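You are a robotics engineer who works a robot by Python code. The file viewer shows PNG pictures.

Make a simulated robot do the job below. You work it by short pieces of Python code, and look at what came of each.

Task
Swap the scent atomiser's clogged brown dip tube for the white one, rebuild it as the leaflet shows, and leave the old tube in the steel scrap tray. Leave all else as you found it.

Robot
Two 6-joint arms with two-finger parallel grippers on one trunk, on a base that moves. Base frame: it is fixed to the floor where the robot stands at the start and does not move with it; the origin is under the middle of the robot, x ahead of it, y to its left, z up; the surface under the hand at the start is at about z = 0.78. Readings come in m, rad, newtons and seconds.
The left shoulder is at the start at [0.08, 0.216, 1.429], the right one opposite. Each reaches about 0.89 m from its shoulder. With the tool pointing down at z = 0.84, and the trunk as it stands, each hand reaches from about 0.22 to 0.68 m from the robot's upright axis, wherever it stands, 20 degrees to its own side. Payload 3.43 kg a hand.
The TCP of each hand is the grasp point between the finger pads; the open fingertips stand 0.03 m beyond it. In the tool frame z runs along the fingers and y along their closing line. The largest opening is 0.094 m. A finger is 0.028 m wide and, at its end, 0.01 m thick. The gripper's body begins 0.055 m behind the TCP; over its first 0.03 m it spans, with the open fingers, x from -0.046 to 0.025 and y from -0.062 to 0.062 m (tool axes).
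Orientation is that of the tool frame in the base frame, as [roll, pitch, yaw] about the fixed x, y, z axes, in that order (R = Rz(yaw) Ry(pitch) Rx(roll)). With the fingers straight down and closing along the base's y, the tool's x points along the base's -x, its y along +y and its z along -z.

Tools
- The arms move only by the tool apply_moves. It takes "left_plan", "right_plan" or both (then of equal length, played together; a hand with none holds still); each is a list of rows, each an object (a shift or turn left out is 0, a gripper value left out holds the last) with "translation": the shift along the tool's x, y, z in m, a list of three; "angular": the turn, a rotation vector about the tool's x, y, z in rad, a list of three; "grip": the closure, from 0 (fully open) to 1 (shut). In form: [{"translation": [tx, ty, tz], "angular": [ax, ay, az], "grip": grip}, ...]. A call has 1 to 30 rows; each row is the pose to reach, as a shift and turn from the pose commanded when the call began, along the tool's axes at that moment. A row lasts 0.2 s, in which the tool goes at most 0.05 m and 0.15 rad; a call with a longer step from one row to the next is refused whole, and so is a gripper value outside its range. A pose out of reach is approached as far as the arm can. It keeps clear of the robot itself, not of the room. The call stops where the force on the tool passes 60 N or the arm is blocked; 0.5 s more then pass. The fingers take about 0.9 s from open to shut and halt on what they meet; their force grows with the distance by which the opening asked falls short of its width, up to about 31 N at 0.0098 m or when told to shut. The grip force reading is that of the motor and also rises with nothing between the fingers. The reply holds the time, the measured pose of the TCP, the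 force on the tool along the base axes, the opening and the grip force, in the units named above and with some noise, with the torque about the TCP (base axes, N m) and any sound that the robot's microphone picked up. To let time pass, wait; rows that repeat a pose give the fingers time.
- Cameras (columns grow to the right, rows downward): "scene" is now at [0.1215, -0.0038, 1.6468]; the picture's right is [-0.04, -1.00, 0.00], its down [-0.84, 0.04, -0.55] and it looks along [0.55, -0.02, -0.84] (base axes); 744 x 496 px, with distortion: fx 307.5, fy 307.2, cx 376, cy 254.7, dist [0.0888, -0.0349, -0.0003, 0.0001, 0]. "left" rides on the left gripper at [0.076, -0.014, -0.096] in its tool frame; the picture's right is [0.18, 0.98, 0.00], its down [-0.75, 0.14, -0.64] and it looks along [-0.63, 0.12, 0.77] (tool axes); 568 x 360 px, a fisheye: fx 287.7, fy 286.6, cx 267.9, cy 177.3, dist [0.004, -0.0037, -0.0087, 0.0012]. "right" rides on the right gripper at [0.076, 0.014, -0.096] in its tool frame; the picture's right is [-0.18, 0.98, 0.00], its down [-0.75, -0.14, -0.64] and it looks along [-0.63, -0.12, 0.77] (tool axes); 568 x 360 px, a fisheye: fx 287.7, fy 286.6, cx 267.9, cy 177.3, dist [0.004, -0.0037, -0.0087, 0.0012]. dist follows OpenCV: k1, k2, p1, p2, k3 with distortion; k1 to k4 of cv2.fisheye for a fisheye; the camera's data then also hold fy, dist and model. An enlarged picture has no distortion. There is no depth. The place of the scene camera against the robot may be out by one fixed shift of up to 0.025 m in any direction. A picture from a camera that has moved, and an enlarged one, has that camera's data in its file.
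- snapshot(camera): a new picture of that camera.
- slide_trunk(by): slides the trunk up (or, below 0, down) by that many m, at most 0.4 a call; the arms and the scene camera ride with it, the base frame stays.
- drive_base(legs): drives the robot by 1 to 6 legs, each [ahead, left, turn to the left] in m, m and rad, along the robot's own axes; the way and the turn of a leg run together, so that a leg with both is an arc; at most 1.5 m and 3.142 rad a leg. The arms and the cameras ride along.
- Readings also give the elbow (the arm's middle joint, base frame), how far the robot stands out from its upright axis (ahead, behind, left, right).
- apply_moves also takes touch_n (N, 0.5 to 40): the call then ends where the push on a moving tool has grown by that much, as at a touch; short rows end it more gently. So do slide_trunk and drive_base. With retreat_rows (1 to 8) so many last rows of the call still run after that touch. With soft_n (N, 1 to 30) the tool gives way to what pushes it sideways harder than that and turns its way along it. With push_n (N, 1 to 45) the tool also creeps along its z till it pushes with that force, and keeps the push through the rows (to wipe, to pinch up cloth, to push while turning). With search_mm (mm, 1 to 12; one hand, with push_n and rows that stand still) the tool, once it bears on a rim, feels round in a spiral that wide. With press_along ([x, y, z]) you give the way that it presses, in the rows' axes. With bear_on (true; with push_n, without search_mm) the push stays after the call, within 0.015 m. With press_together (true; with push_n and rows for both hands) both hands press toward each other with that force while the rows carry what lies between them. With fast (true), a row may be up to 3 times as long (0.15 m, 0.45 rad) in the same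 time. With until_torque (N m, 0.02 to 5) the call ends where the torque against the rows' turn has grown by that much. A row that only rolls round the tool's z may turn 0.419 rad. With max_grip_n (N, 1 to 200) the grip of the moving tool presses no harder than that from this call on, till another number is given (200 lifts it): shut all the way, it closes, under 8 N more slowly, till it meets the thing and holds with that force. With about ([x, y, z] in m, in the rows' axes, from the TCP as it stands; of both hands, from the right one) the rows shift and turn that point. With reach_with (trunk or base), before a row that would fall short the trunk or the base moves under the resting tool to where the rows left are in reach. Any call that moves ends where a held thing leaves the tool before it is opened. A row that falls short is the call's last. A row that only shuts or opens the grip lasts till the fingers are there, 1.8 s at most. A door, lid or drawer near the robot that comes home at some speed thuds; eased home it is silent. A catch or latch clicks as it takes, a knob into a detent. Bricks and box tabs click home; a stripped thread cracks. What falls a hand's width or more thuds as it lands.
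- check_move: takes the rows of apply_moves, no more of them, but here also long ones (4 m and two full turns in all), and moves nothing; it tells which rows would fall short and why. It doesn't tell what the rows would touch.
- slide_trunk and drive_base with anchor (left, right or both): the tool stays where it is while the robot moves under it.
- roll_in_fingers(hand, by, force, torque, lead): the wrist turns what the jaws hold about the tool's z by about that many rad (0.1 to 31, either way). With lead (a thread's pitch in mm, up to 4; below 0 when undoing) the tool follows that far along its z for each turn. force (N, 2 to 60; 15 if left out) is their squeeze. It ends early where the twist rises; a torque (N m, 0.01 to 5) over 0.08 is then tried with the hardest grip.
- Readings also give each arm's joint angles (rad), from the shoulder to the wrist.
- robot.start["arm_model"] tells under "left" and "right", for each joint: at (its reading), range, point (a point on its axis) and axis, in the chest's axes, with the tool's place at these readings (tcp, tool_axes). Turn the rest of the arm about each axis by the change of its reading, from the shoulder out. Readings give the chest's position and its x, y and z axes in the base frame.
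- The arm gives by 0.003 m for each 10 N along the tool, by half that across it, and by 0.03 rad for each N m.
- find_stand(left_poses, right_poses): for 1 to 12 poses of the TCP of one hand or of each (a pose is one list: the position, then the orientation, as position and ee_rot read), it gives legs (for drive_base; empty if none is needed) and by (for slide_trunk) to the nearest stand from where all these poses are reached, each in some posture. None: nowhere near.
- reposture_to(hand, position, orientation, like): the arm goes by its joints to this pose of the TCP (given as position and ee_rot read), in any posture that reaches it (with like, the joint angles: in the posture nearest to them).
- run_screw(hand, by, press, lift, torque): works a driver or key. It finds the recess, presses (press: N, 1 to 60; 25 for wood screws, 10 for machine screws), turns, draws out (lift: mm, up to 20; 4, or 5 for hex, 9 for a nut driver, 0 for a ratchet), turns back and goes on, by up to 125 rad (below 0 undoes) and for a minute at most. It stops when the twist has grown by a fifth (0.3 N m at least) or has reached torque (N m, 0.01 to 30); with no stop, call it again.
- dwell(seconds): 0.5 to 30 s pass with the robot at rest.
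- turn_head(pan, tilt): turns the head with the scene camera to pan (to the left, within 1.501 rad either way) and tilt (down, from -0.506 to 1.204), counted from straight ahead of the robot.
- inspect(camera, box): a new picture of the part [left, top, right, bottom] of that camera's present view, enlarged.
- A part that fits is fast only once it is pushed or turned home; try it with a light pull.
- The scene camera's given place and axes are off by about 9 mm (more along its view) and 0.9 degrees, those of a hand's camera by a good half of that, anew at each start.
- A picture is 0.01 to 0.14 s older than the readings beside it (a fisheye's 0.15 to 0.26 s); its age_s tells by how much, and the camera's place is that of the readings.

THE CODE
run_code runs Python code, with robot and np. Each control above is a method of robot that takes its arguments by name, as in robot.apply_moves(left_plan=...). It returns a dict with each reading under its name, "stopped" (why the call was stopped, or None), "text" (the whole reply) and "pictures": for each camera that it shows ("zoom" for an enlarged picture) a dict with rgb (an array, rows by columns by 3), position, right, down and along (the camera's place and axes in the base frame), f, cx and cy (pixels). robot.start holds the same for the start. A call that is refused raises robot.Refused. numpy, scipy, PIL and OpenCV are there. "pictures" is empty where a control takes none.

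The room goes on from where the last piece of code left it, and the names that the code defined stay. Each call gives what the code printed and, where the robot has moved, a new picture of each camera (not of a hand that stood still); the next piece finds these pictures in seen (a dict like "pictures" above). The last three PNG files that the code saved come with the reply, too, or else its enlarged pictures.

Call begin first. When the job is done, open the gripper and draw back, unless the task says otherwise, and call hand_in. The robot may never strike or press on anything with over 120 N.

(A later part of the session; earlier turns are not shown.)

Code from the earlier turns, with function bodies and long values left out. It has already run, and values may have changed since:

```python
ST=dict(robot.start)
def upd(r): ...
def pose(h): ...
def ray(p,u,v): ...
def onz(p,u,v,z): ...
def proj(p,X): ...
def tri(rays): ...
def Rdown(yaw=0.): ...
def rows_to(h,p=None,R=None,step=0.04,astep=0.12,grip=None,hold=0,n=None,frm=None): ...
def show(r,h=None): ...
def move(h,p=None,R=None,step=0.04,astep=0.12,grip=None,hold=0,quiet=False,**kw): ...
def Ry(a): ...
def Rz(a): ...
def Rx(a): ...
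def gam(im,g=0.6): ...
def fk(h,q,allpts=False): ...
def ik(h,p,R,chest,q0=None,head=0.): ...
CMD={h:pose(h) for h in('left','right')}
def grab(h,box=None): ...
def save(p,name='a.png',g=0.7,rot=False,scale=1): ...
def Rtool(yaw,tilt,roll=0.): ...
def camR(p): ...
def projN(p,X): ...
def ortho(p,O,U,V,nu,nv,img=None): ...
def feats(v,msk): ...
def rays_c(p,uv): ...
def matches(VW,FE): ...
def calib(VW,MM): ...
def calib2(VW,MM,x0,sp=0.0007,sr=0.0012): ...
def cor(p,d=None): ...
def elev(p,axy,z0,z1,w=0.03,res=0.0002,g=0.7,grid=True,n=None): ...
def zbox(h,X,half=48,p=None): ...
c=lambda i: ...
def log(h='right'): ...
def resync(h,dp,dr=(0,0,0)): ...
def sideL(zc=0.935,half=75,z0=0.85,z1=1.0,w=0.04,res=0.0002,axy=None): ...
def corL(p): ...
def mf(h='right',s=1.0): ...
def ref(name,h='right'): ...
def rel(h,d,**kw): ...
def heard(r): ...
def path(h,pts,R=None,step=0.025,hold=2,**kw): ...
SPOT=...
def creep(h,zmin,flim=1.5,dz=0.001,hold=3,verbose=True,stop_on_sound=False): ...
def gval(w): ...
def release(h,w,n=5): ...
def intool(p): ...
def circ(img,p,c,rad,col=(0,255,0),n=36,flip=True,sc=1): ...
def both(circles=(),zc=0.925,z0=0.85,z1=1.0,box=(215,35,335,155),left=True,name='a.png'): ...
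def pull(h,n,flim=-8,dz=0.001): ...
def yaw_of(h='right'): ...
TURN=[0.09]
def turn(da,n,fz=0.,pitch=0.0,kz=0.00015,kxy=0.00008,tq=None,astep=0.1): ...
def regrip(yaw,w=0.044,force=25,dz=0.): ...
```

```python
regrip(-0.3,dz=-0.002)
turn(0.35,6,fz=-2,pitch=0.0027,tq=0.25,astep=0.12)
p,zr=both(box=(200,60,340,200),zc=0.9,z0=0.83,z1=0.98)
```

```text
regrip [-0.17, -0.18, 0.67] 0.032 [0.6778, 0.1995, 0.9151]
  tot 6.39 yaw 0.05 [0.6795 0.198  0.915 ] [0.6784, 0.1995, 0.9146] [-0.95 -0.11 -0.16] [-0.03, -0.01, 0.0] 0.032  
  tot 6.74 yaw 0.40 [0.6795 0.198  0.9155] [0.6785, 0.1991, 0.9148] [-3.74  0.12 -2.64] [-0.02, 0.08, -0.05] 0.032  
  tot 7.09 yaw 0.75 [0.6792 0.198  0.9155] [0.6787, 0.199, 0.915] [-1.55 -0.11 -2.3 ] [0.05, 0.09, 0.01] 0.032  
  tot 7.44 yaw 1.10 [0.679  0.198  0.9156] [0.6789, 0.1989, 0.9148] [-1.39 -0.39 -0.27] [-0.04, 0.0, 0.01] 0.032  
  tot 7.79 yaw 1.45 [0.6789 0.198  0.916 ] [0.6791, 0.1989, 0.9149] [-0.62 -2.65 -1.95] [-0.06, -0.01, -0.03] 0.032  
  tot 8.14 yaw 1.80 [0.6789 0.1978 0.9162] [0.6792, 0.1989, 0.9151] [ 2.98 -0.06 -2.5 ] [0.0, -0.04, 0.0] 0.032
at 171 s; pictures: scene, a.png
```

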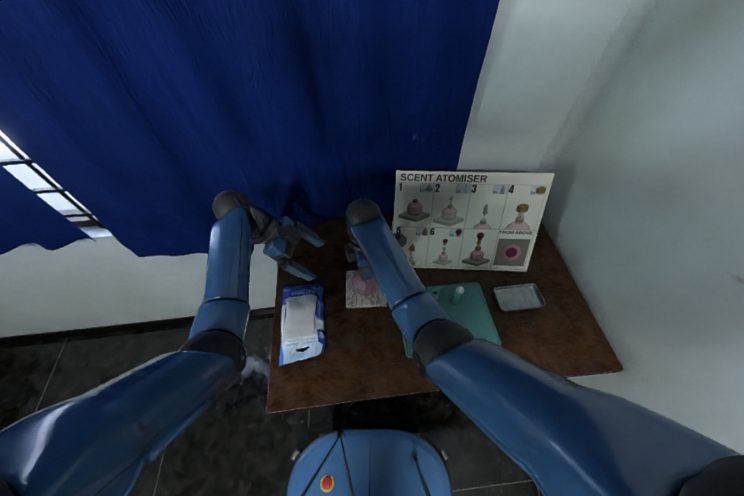

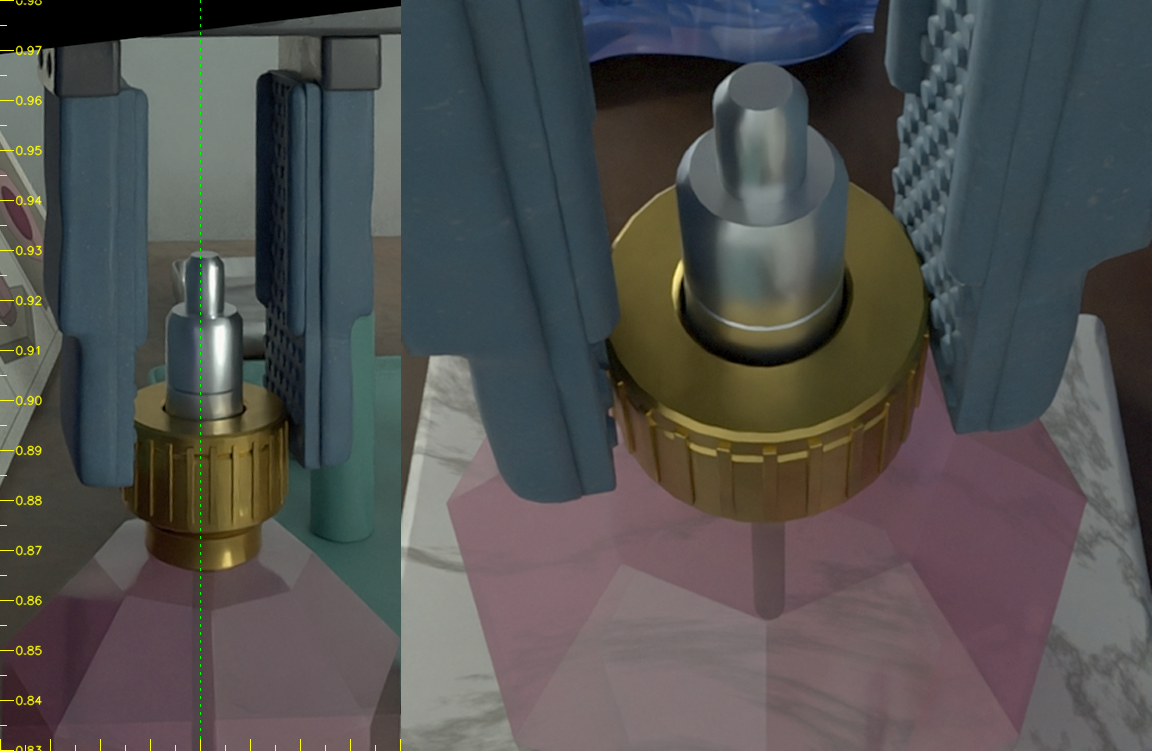

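```python
regrip(-0.3,dz=-0.0005)
turn(0.35,6,fz=-2,pitch=0.003,tq=0.25,astep=0.12,kxy=0.00005)
p,zr=both(box=(200,60,340,200),zc=0.9,z0=0.83,z1=0.98)
```

```text
regrip [-0.03, 1.26, 0.69] 0.0308 [0.6794, 0.1988, 0.9153]
  tot 8.49 yaw 0.05 [0.6789 0.1978 0.9163] [0.6793, 0.1986, 0.9155] [ 1.57  2.64 -0.61] [-0.05, -0.01, -0.02] 0.0308  
  tot 8.84 yaw 0.40 [0.6789 0.198  0.9166] [0.6794, 0.1986, 0.9156] [-0.32  0.87 -3.48] [-0.02, -0.01, -0.02] 0.0308  
  tot 9.19 yaw 0.75 [0.6789 0.198  0.9166] [0.6793, 0.1985, 0.9157] [ 1.08  0.8  -0.95] [0.0, -0.07, 0.02] 0.0308  
  tot 9.54 yaw 1.10 [0.679  0.1981 0.9169] [0.6795, 0.197, 0.9168] [ 2.37  1.02 -0.97] [0.01, -0.07, 0.0] 0.0308  
  tot 9.89 yaw 1.45 [0.6791 0.1981 0.9172] [0.6796, 0.1969, 0.9169] [ 2.8   0.25 -2.24] [-0.03, -0.05, -0.07] 0.0308  
  tot 10.24 yaw 1.80 [0.6792 0.1981 0.9174] [0.6797, 0.1969, 0.9171] [ 1.94 -0.06 -0.59] [-0.03, -0.01, 0.05] 0.0308
at 186 s; pictures: scene, a.png
```

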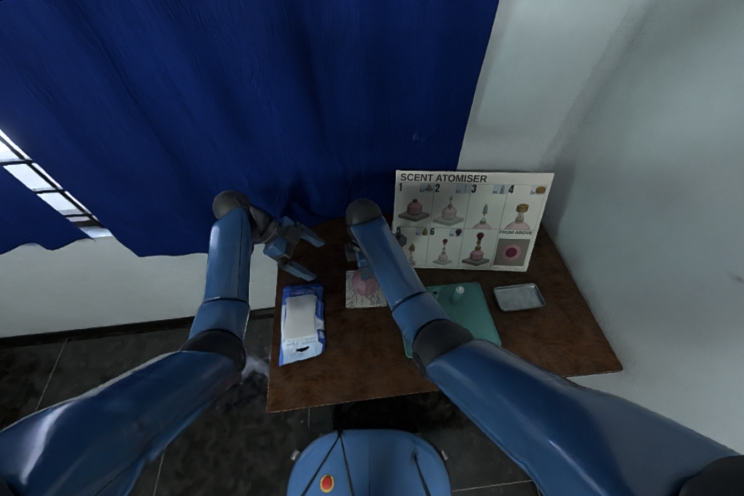

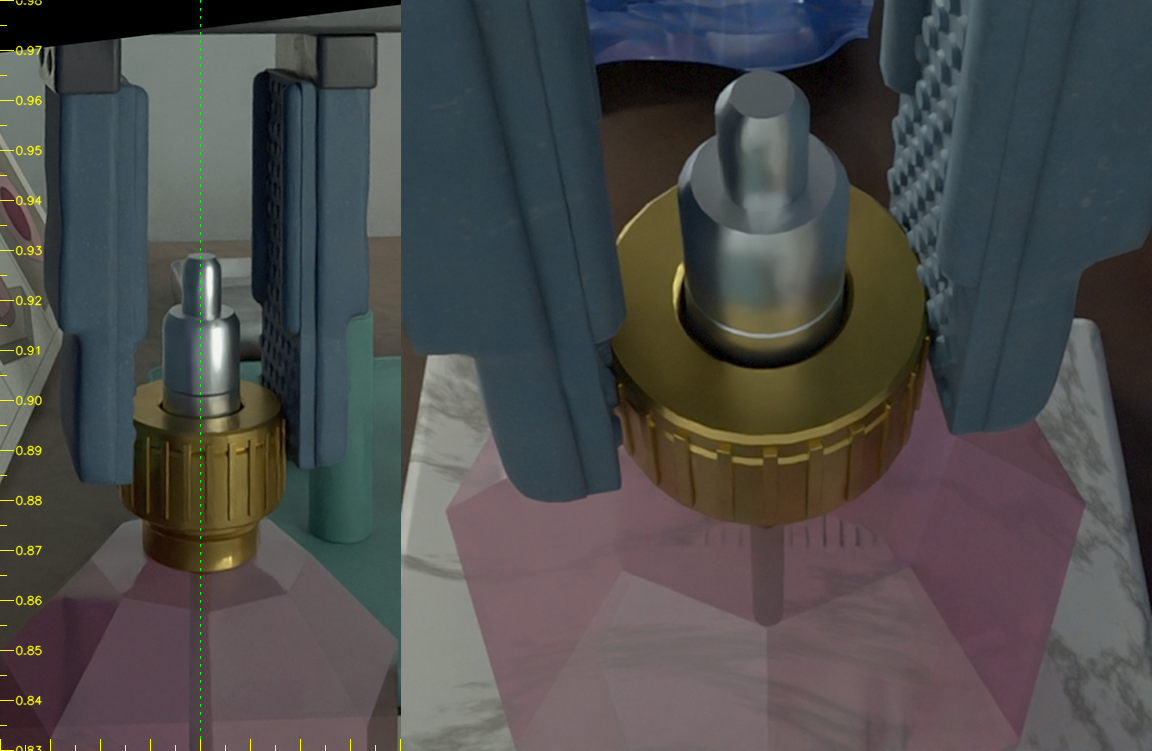

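```python
pull('right',3,-3,0.0007)
p,zr=both(box=(200,60,340,200),zc=0.9,z0=0.83,z1=0.98)
```

```text
z 0.9181 [0.6797, 0.1969, 0.9171] [2.54, 0.0, -2.9] 0.0308  
  z 0.9188 [0.6797, 0.1969, 0.9171] [2.14, 0.16, -5.45] 0.0308
at 187 s; pictures: scene, a.png
```

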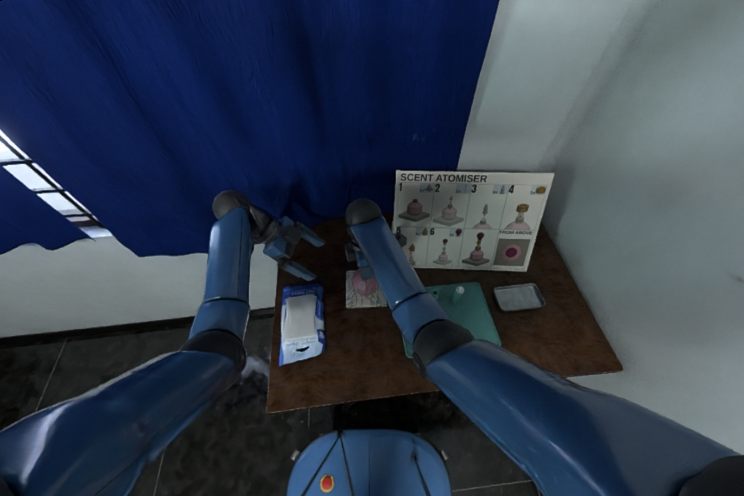

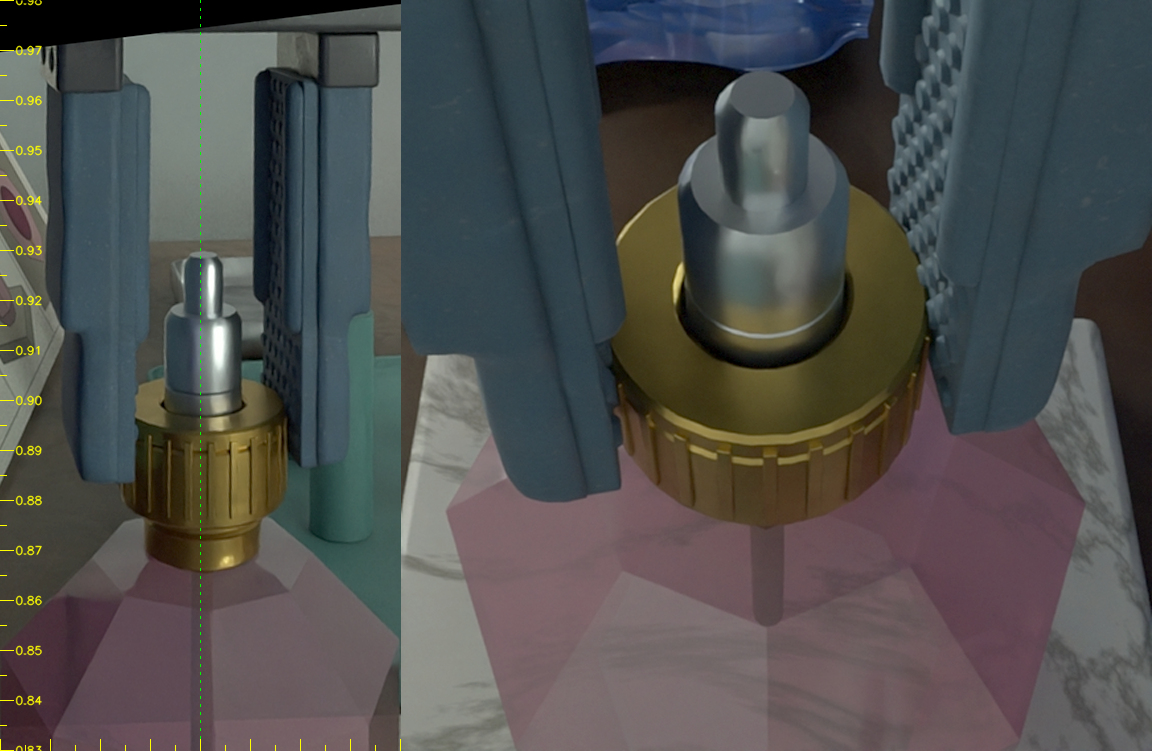

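```python
rel('right',[0.0002,0,-0.0015],hold=2,quiet=True)
regrip(-0.3,dz=-0.0003)
turn(0.35,6,fz=-2,pitch=0.003,tq=0.25,astep=0.12,kxy=0.00005)
pull('right',3,-2.5,0.0006)
p,zr=both(box=(200,60,340,200),zc=0.9,z0=0.83,z1=0.98)
```

```text
regrip [1.48, 0.75, -0.07] 0.032 [0.6791, 0.1983, 0.9164]
  tot 10.59 yaw 0.05 [0.6795 0.1982 0.9174] [0.6792, 0.1982, 0.9165] [-0.71  2.72 -2.87] [0.05, -0.04, 0.0] 0.032  
  tot 10.94 yaw 0.40 [0.6795 0.1983 0.9175] [0.6792, 0.1982, 0.9166] [-1.67  2.35 -0.16] [-0.02, -0.01, 0.0] 0.032  
  tot 11.29 yaw 0.75 [0.6794 0.1984 0.9179] [0.6792, 0.1982, 0.9168] [-0.47 -0.11  0.12] [0.0, -0.03, 0.0] 0.032  
  tot 11.64 yaw 1.10 [0.6794 0.1984 0.9184] [0.6791, 0.1983, 0.9169] [ 2.39 -1.47 -1.71] [-0.05, -0.01, 0.0] 0.032  
  tot 11.99 yaw 1.45 [0.6795 0.1983 0.9186] [0.68, 0.1975, 0.9175] [-1.03 -2.05 -2.3 ] [-0.02, -0.01, -0.01] 0.032  
  tot 12.34 yaw 1.80 [0.6794 0.1982 0.9187] [0.6801, 0.1974, 0.9176] [-1.61  0.02 -2.61] [-0.02, -0.03, 0.04] 0.032  
  z 0.9193 [0.6801, 0.1974, 0.9176] [-1.79, 0.03, -5.15] 0.032
at 203 s; pictures: scene, a.png
```

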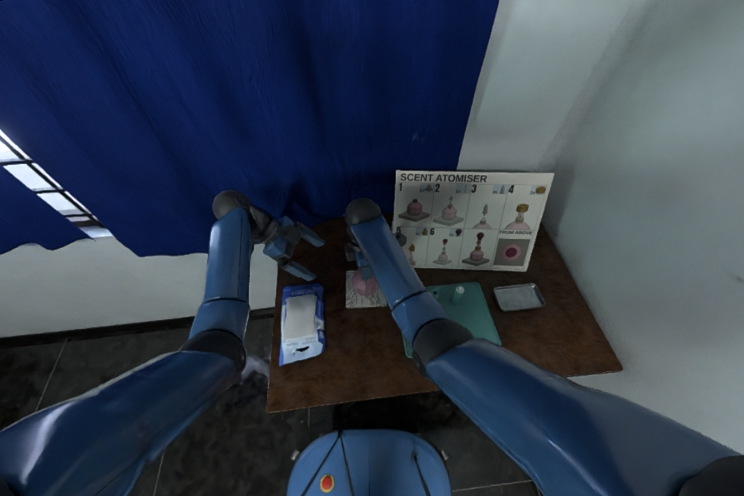

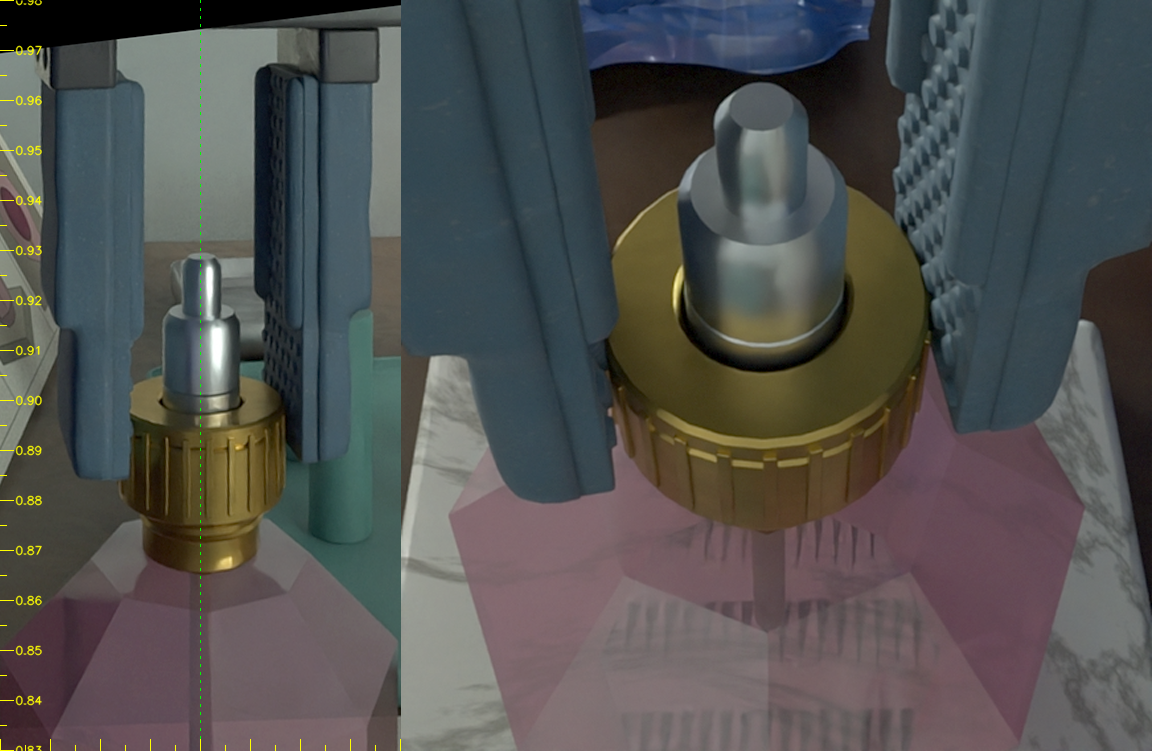

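```python
rel('right',[0,0,-0.0012],hold=2,quiet=True)
regrip(-0.3,dz=0)
turn(0.35,6,fz=-2,pitch=0.003,tq=0.25,astep=0.12,kxy=0.00005)
pull('right',3,-2.5,0.0006)
p,zr=both(box=(200,60,340,200),zc=0.9,z0=0.83,z1=0.98)
```

```text
regrip [1.63, -0.26, 0.91] 0.032 [0.6805, 0.1984, 0.9173]
  tot 12.69 yaw 0.05 [0.6795 0.1982 0.9187] [0.6799, 0.1983, 0.9176] [1.77 0.18 0.14] [0.0, -0.06, 0.0] 0.032  
  tot 13.04 yaw 0.40 [0.6796 0.1982 0.9192] [0.6799, 0.1976, 0.9211] [-0.09  0.07  0.04] [0.01, 0.03, 0.01] 0.032  
  tot 13.39 yaw 0.75 [0.6796 0.1982 0.9197] [0.6799, 0.1993, 0.921] [-0.05  0.17 -0.15] [0.0, -0.02, 0.01] 0.0318  
  tot 13.74 yaw 1.10 [0.6796 0.1982 0.9201] [0.6799, 0.1982, 0.9214] [ 0.14 -0.28 -0.2 ] [-0.01, -0.04, 0.01] 0.0318  
  tot 14.09 yaw 1.45 [0.6796 0.1982 0.9206] [0.679, 0.1979, 0.9209] [-0.36 -0.18 -0.39] [-0.01, 0.05, 0.02] 0.0318  
  tot 14.44 yaw 1.80 [0.6796 0.1982 0.921 ] [0.6801, 0.1992, 0.921] [ 0.12  0.31 -0.48] [0.0, 0.0, 0.0] 0.0318  
  z 0.9216 [0.6777, 0.1974, 0.9225] [0.1, 0.37, -0.2] 0.0318  
  z 0.9222 [0.6778, 0.1974, 0.9224] [0.2, -0.24, -0.55] 0.0318  
  z 0.9228 [0.6787, 0.1978, 0.9235] [0.63, 0.9, -0.14] 0.0318
at 220 s; pictures: scene, right, a.png
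```

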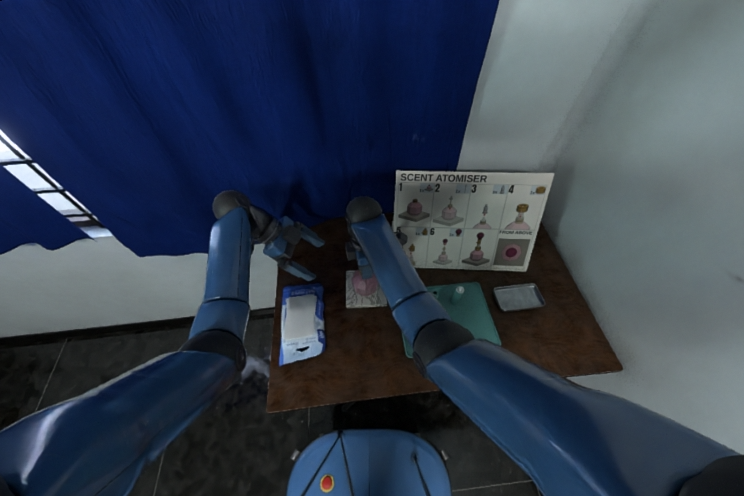

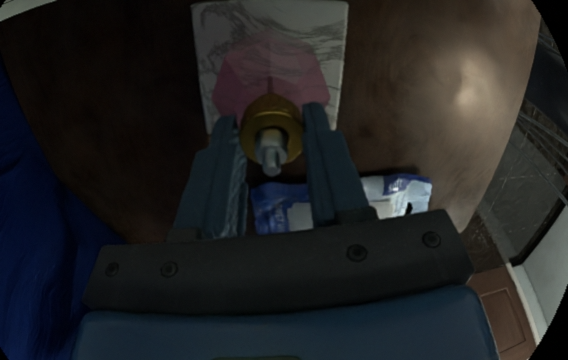

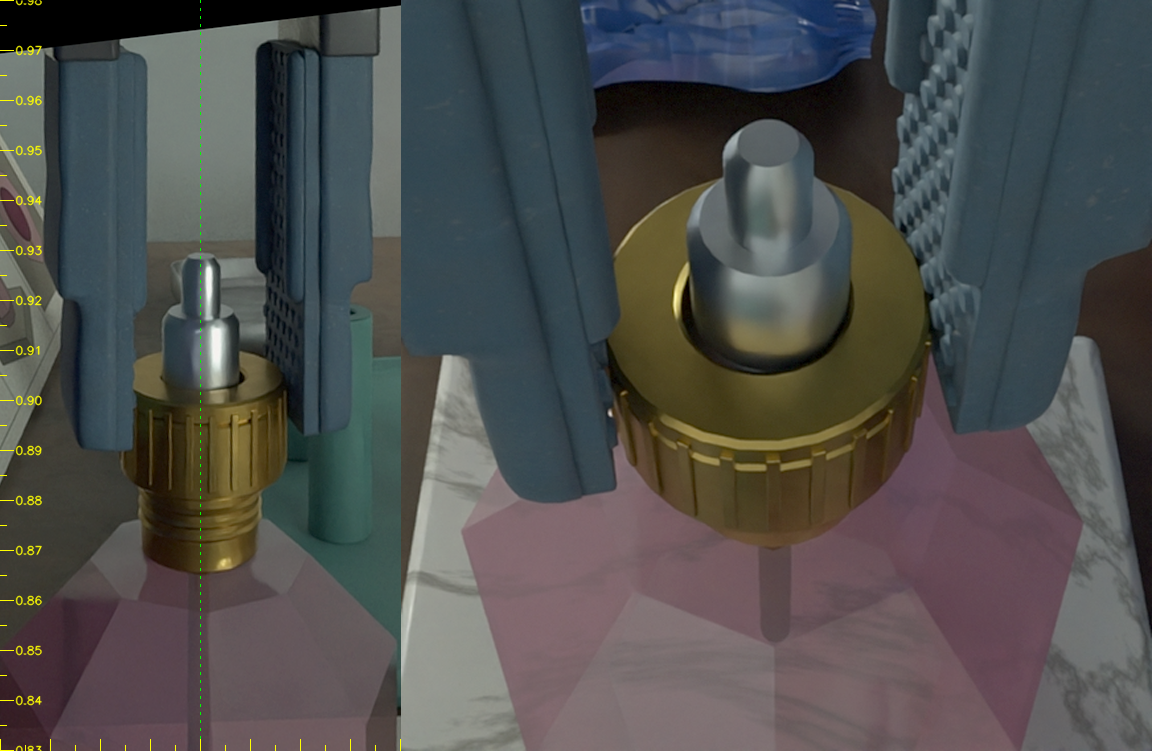

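```python
rel('right',[0.0003,0.0003,0.002],hold=2,quiet=True)
pull('right',5,-2,0.004)
p,zr=both(box=(200,60,340,200),zc=0.9,z0=0.83,z1=0.98,name='b.png')
pull('right',4,-2,0.007)
p,zr=both(box=(200,40,340,180),zc=0.9,z0=0.83,z1=0.98)
```

```text
z 0.9288 [0.6791, 0.197, 0.9272] [0.22, -0.08, -0.22] 0.0318  
  z 0.9328 [0.6793, 0.1976, 0.9318] [-0.03, 0.09, -0.23] 0.0318  
  z 0.9368 [0.679, 0.1965, 0.9368] [0.15, -0.05, -0.08] 0.0318  
  z 0.9408 [0.6792, 0.1987, 0.9409] [-0.12, 0.07, -0.12] 0.0318  
  z 0.9448 [0.6805, 0.1977, 0.9454] [-0.09, -0.1, -0.25] 0.0318  
  z 0.9518 [0.6797, 0.1983, 0.9531] [-0.17, -0.01, -0.28] 0.0318  
  z 0.9588 [0.6794, 0.1971, 0.9593] [-0.28, 0.2, -0.37] 0.0318  
  z 0.9658 [0.6807, 0.1986, 0.966] [-0.11, -0.17, -0.2] 0.0318  
  z 0.9728 [0.6801, 0.1982, 0.9736] [-0.21, 0.09, -0.03] 0.0318
at 229 s; pictures: scene, right, b.png, a.png
```

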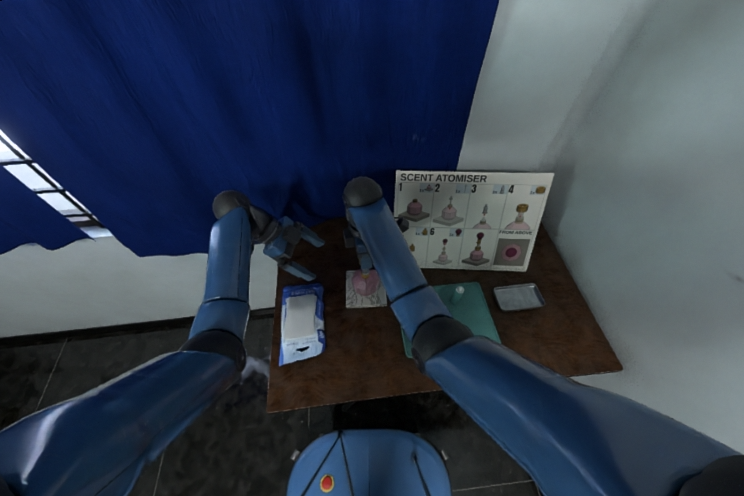

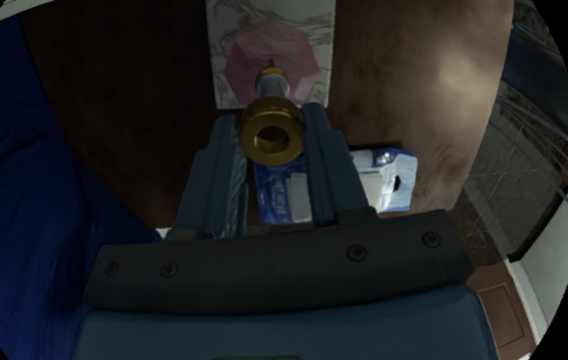

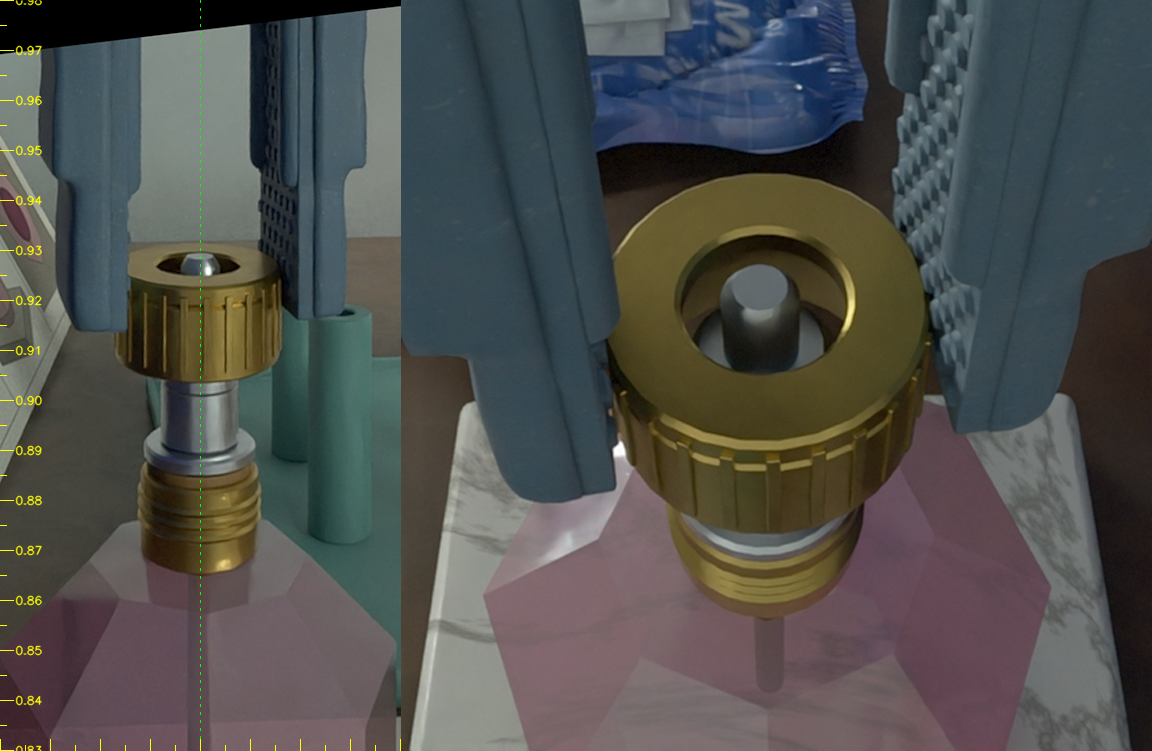

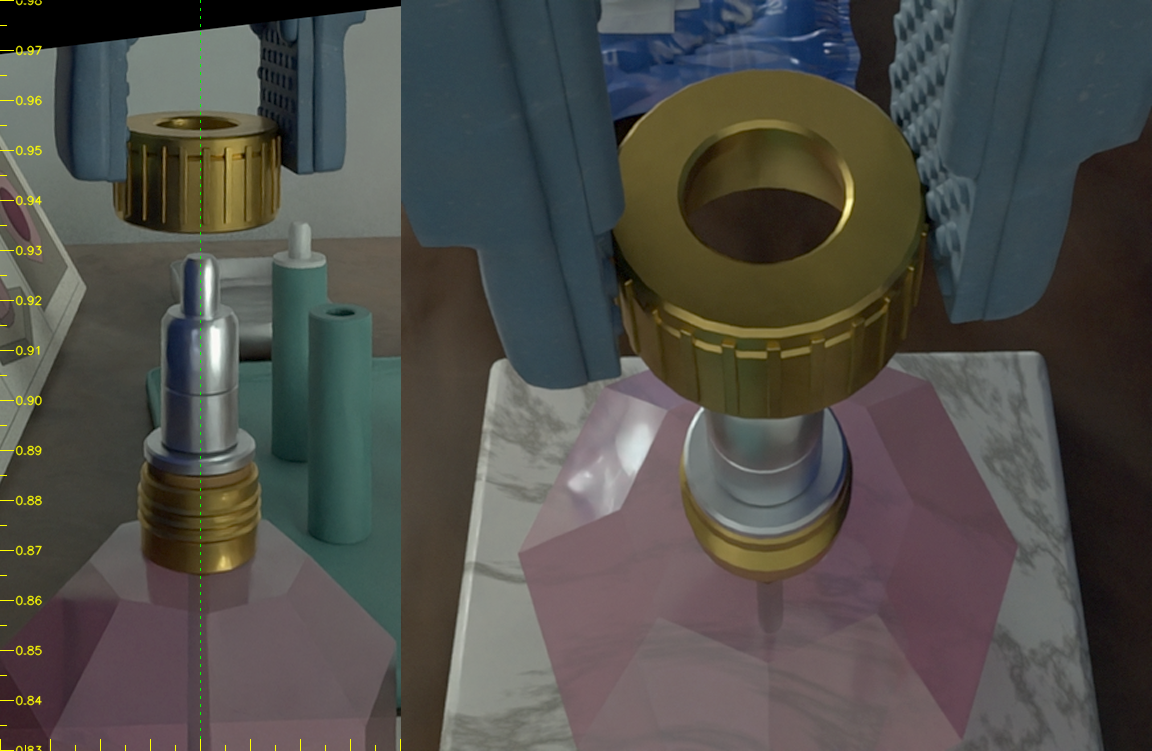

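```python
ref('collar_up')
rel('right',[0,0,0.008],hold=1,quiet=True)
r=move('right',R=Rdown(0),astep=0.15,hold=1)
r=path('right',[[0.655,0.12,0.98],[0.58,-0.02,0.94],[*SPOT['collar'],0.91],[*SPOT['collar'],0.84]],hold=2)
move('right',[*SPOT['collar'],0.826],step=0.004,hold=2)
creep('right',0.815,1.3)
```

```text
right p [0.679  0.1992 0.9808] rpy [-3.139  0.     3.135] F [0.2, -0.1, 0.3] M [0.01, 0.01, 0.01] open 0.0318 gf 23.8
right p [ 0.5416 -0.071   0.839 ] rpy [-3.141  0.     3.14 ] F [1.0, -0.1, -0.5] M [0.01, 0.01, 0.01] open 0.0318 gf 23.6
right p [ 0.5419 -0.0716  0.8257] rpy [-3.141  0.     3.14 ] F [0.5, 0.2, -0.1] M [0.0, -0.03, 0.0] open 0.0318 gf 23.5
  z 0.8250 [0.5442, -0.0707, 0.8261] [ 0.04 -0.3  -0.61] [-0.04, 0.0, 0.0] 0.0318  
  z 0.8240 [0.5452, -0.0694, 0.8252] [ 0.21 -0.45 -0.28] [0.0, -0.04, -0.02] 0.0318  
  z 0.8230 [0.5429, -0.0707, 0.8247] [-0.42 -0.22 -0.06] [-0.01, 0.0, 0.01] 0.0318  
  z 0.8220 [0.5455, -0.07, 0.8233] [-0.94  0.68  2.72] [0.02, 0.0, 0.0] 0.0318
at 241 s; pictures: scene, right, 384_zoom.png, 386_zoom.png
```

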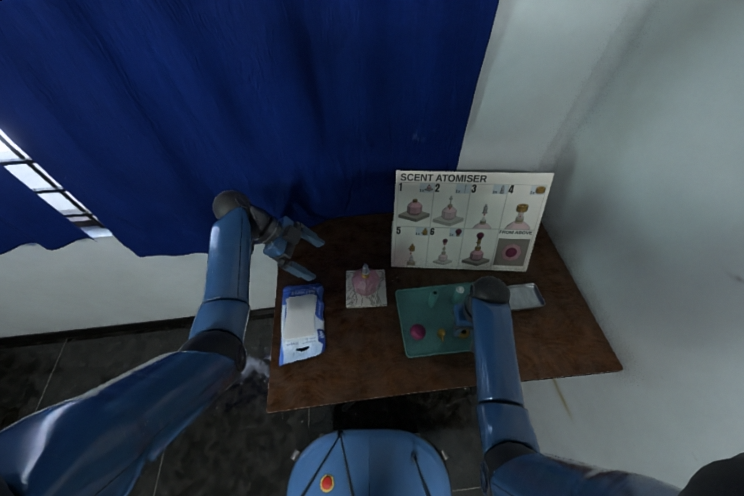

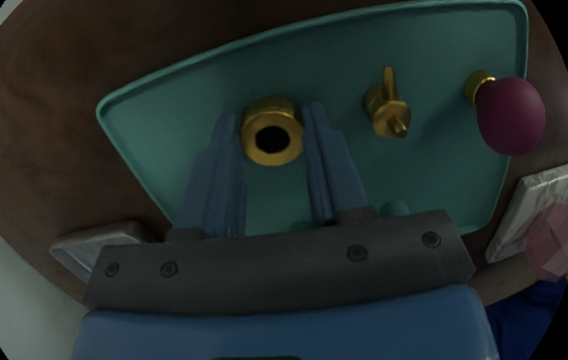

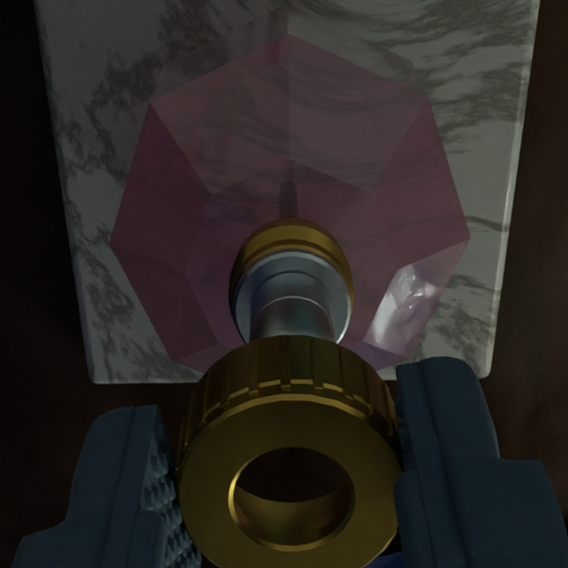

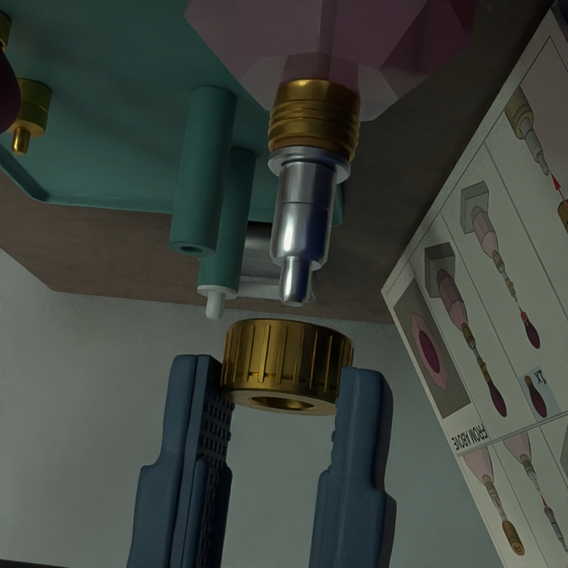

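```python
ref('collar_tray')
release('right',0.044)
r=move('right',[*SPOT['collar'],0.91],step=0.015,hold=1);heard(r)
AXC=np.array([0.6793,0.1985])
r=path('right',[[0.58,-0.02,0.94],[0.655,0.13,0.975],[*AXC,0.975]],hold=1)
r=move('right',grip=gval(0.03),hold=2,quiet=True)
r=move('right',[*AXC,0.929],step=0.008,hold=3);log()
zt=CMD['right'][0][2]
p,zr=both([(zt-0.9165,0.0077),(zt-0.891,0.011),(zt-0.9285,0.0025)],box=(210,60,330,180),zc=0.9,z0=0.83,z1=0.98)
```

```text
right p [ 0.5449 -0.072   0.8225] rpy [3.14 0.   3.14] F [-0.3, -0.6, -1.1] M [-0.01, 0.02, -0.02] open 0.0468 gf 0.0
right p [ 0.5444 -0.0726  0.9126] rpy [3.14  0.002 3.14 ] F [0.8, -0.6, 0.1] M [-0.01, 0.01, 0.01] open 0.0438 gf 0.1
right p [0.6781 0.1986 0.9754] rpy [-3.141  0.     3.14 ] F [0.9, -0.3, 0.5] M [0.01, 0.05, 0.03] open 0.0438 gf 0.0
right p [0.6776 0.1997 0.9289] rpy [-3.141  0.     3.14 ] F [0.4, -0.4, -0.3] M [0.02, 0.03, 0.04] open 0.03 gf 0.1
  meas [-1.7  1.2 -0.1] [-0.6  0.  -1.6] | fk [-1.1  1.3  0.6] [ 0.  -0.1 -5.7] | cam [ 0.1  0.2 -0.7] [-0.3  1.7 -4.2]
at 251 s; pictures: scene, right, a.png
```

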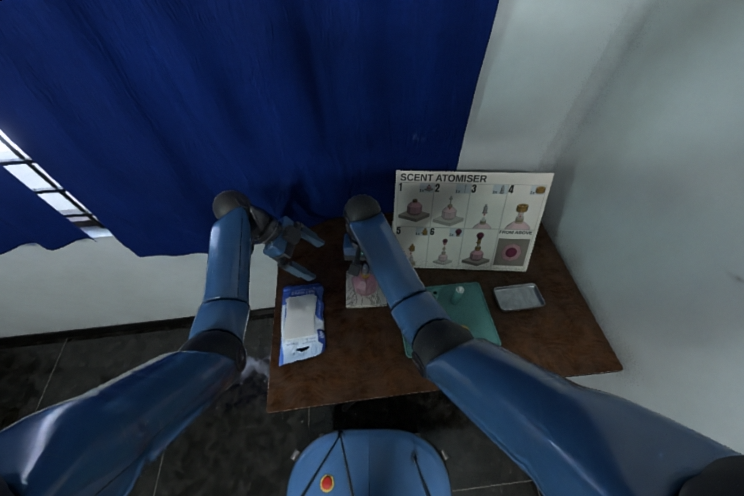

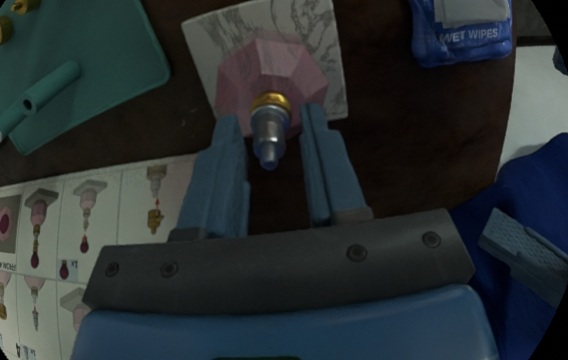

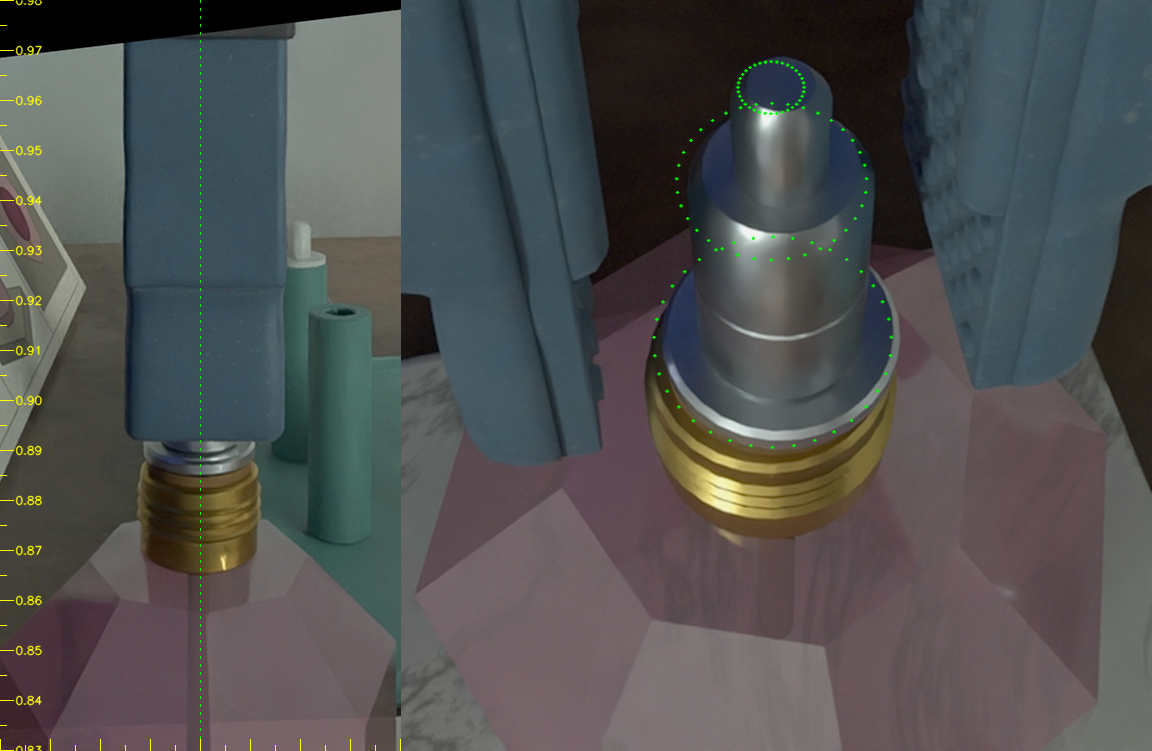

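```python
r=move('right',[0.6797,0.1981,0.929],hold=3)
r=move('right',grip=1.0,hold=6,max_grip_n=18);heard(r);mf()
ref('pump')
zt=CMD['right'][0][2]
p,zr=both([(zt-0.9165,0.0077),(zt-0.891,0.011),(zt-0.9285,0.0025)],box=(210,60,330,180),zc=0.9,z0=0.83,z1=0.98,name='b.png')
pull('right',6,-6,0.0012)
p,zr=both(box=(210,60,330,180),zc=0.9,z0=0.83,z1=0.98)
```

```text
right p [0.6797 0.198  0.9289] rpy [-3.141  0.     3.14 ] F [-0.7, -0.5, 0.6] M [-0.03, 0.03, -0.01] open 0.03 gf 0.0
right p [0.6806 0.1985 0.9286] rpy [-3.141 -0.002  3.14 ] F [0.1, 0.3, 0.1] M [0.01, -0.01, 0.01] open 0.0145 gf 16.5
  meanF [ 0.05 -0.02 -0.26] M [0.01, 0.03, 0.0] open 0.0145 gf 16.6 p [0.6806, 0.1985, 0.9286]
  z 0.9302 [0.6798, 0.1996, 0.9298] [0.2, 0.17, 0.21] 0.0145  
  z 0.9314 [0.6787, 0.1976, 0.9305] [-0.17, 0.05, 0.07] 0.0145  
  z 0.9326 [0.6772, 0.1989, 0.9329] [0.02, -0.24, -0.25] 0.0145  
  z 0.9338 [0.6787, 0.1969, 0.9341] [-0.03, 0.21, 0.05] 0.0145  
  z 0.9350 [0.6796, 0.1968, 0.9348] [-0.33, -0.09, 0.04] 0.0145  
  z 0.9362 [0.6794, 0.1978, 0.9365] [-0.04, 0.09, 0.13] 0.0145
at 261 s; pictures: scene, right, b.png, a.png
```

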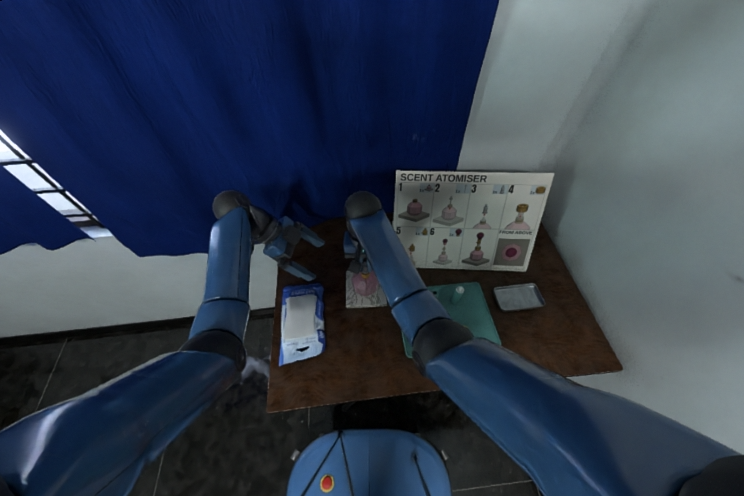

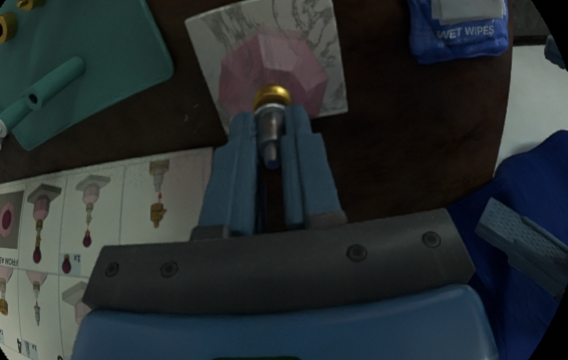

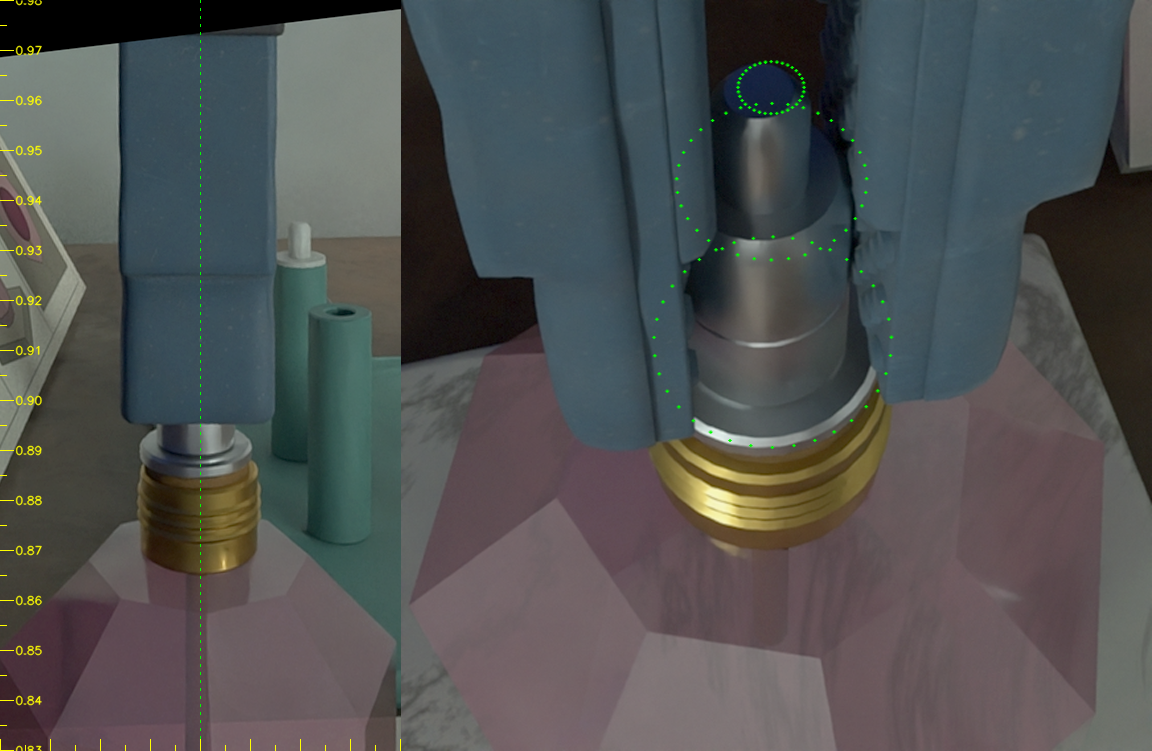

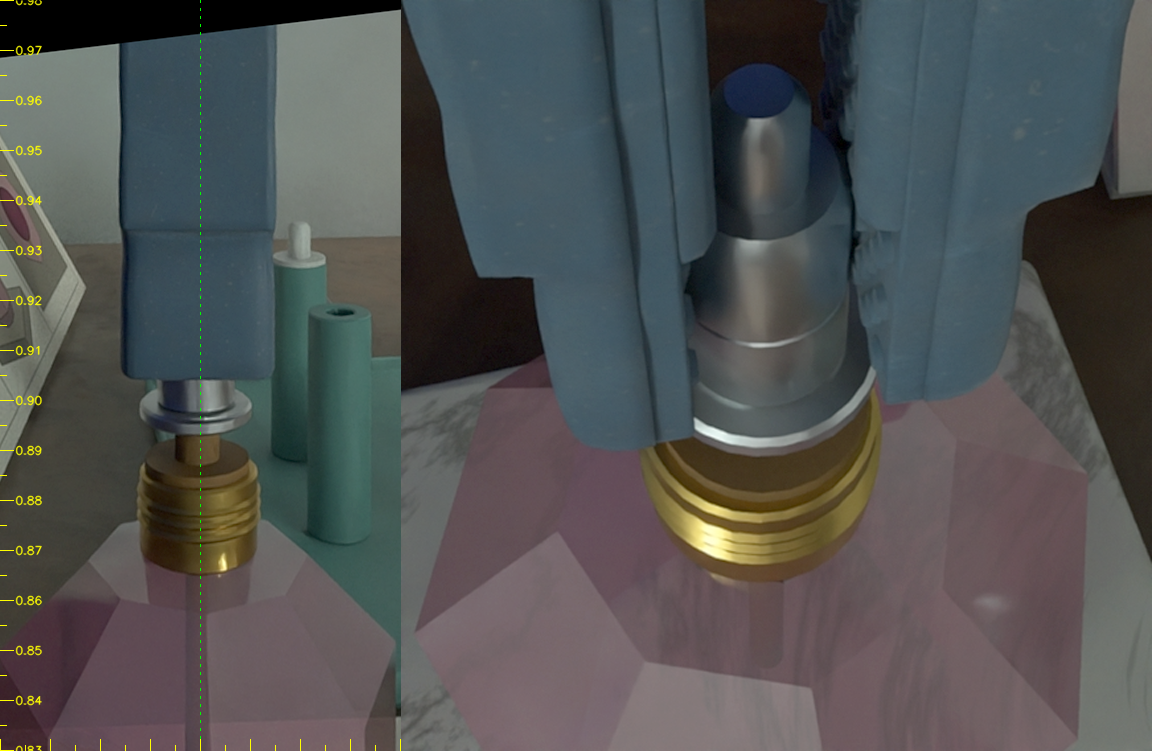

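```python
r=move('right',[*CMD['right'][0][:2],0.958],step=0.004,hold=2);heard(r)
p,zr=both(box=(210,40,330,160),zc=0.9,z0=0.83,z1=0.98)
ref('pump_up')
r=path('right',[[0.655,0.12,0.965],[0.57,-0.04,0.94],[*SPOT['pump'],0.91],[*SPOT['pump'],0.845]],hold=2)
move('right',[*SPOT['pump'],0.830],step=0.004,hold=2)
creep('right',0.819,1.3)
```

```text
right p [0.6807 0.1971 0.9592] rpy [-3.141 -0.002  3.14 ] F [0.2, 0.7, -1.3] M [0.0, 0.02, 0.0] open 0.0145 gf 16.9
right p [ 0.5508 -0.1262  0.8457] rpy [-3.141 -0.002  3.14 ] F [0.5, -1.1, 0.0] M [0.02, -0.02, -0.02] open 0.0145 gf 16.5
right p [ 0.5484 -0.1272  0.8308] rpy [-3.141 -0.002  3.14 ] F [0.6, 1.0, 0.1] M [0.03, -0.01, -0.01] open 0.0145 gf 16.1
  z 0.8290 [0.549, -0.1278, 0.8292] [-0.03 -0.19 -0.29] [0.01, 0.02, 0.02] 0.0145  
  z 0.8280 [0.5477, -0.1266, 0.8288] [ 0.09 -0.18 -0.16] [-0.01, -0.01, 0.01] 0.0145  
  z 0.8270 [0.5489, -0.1266, 0.8294] [-0.16 -0.16 -0.47] [0.0, 0.01, 0.0] 0.0145  
  z 0.8260 [0.5466, -0.1265, 0.8273] [ 0.04  0.14 -0.23] [-0.01, 0.01, 0.02] 0.0145  
  z 0.8250 [0.5468, -0.1268, 0.8271] [-0.67  1.49  2.9 ] [0.09, 0.03, -0.01] 0.0145
at 272 s; pictures: scene, right, a.png
```

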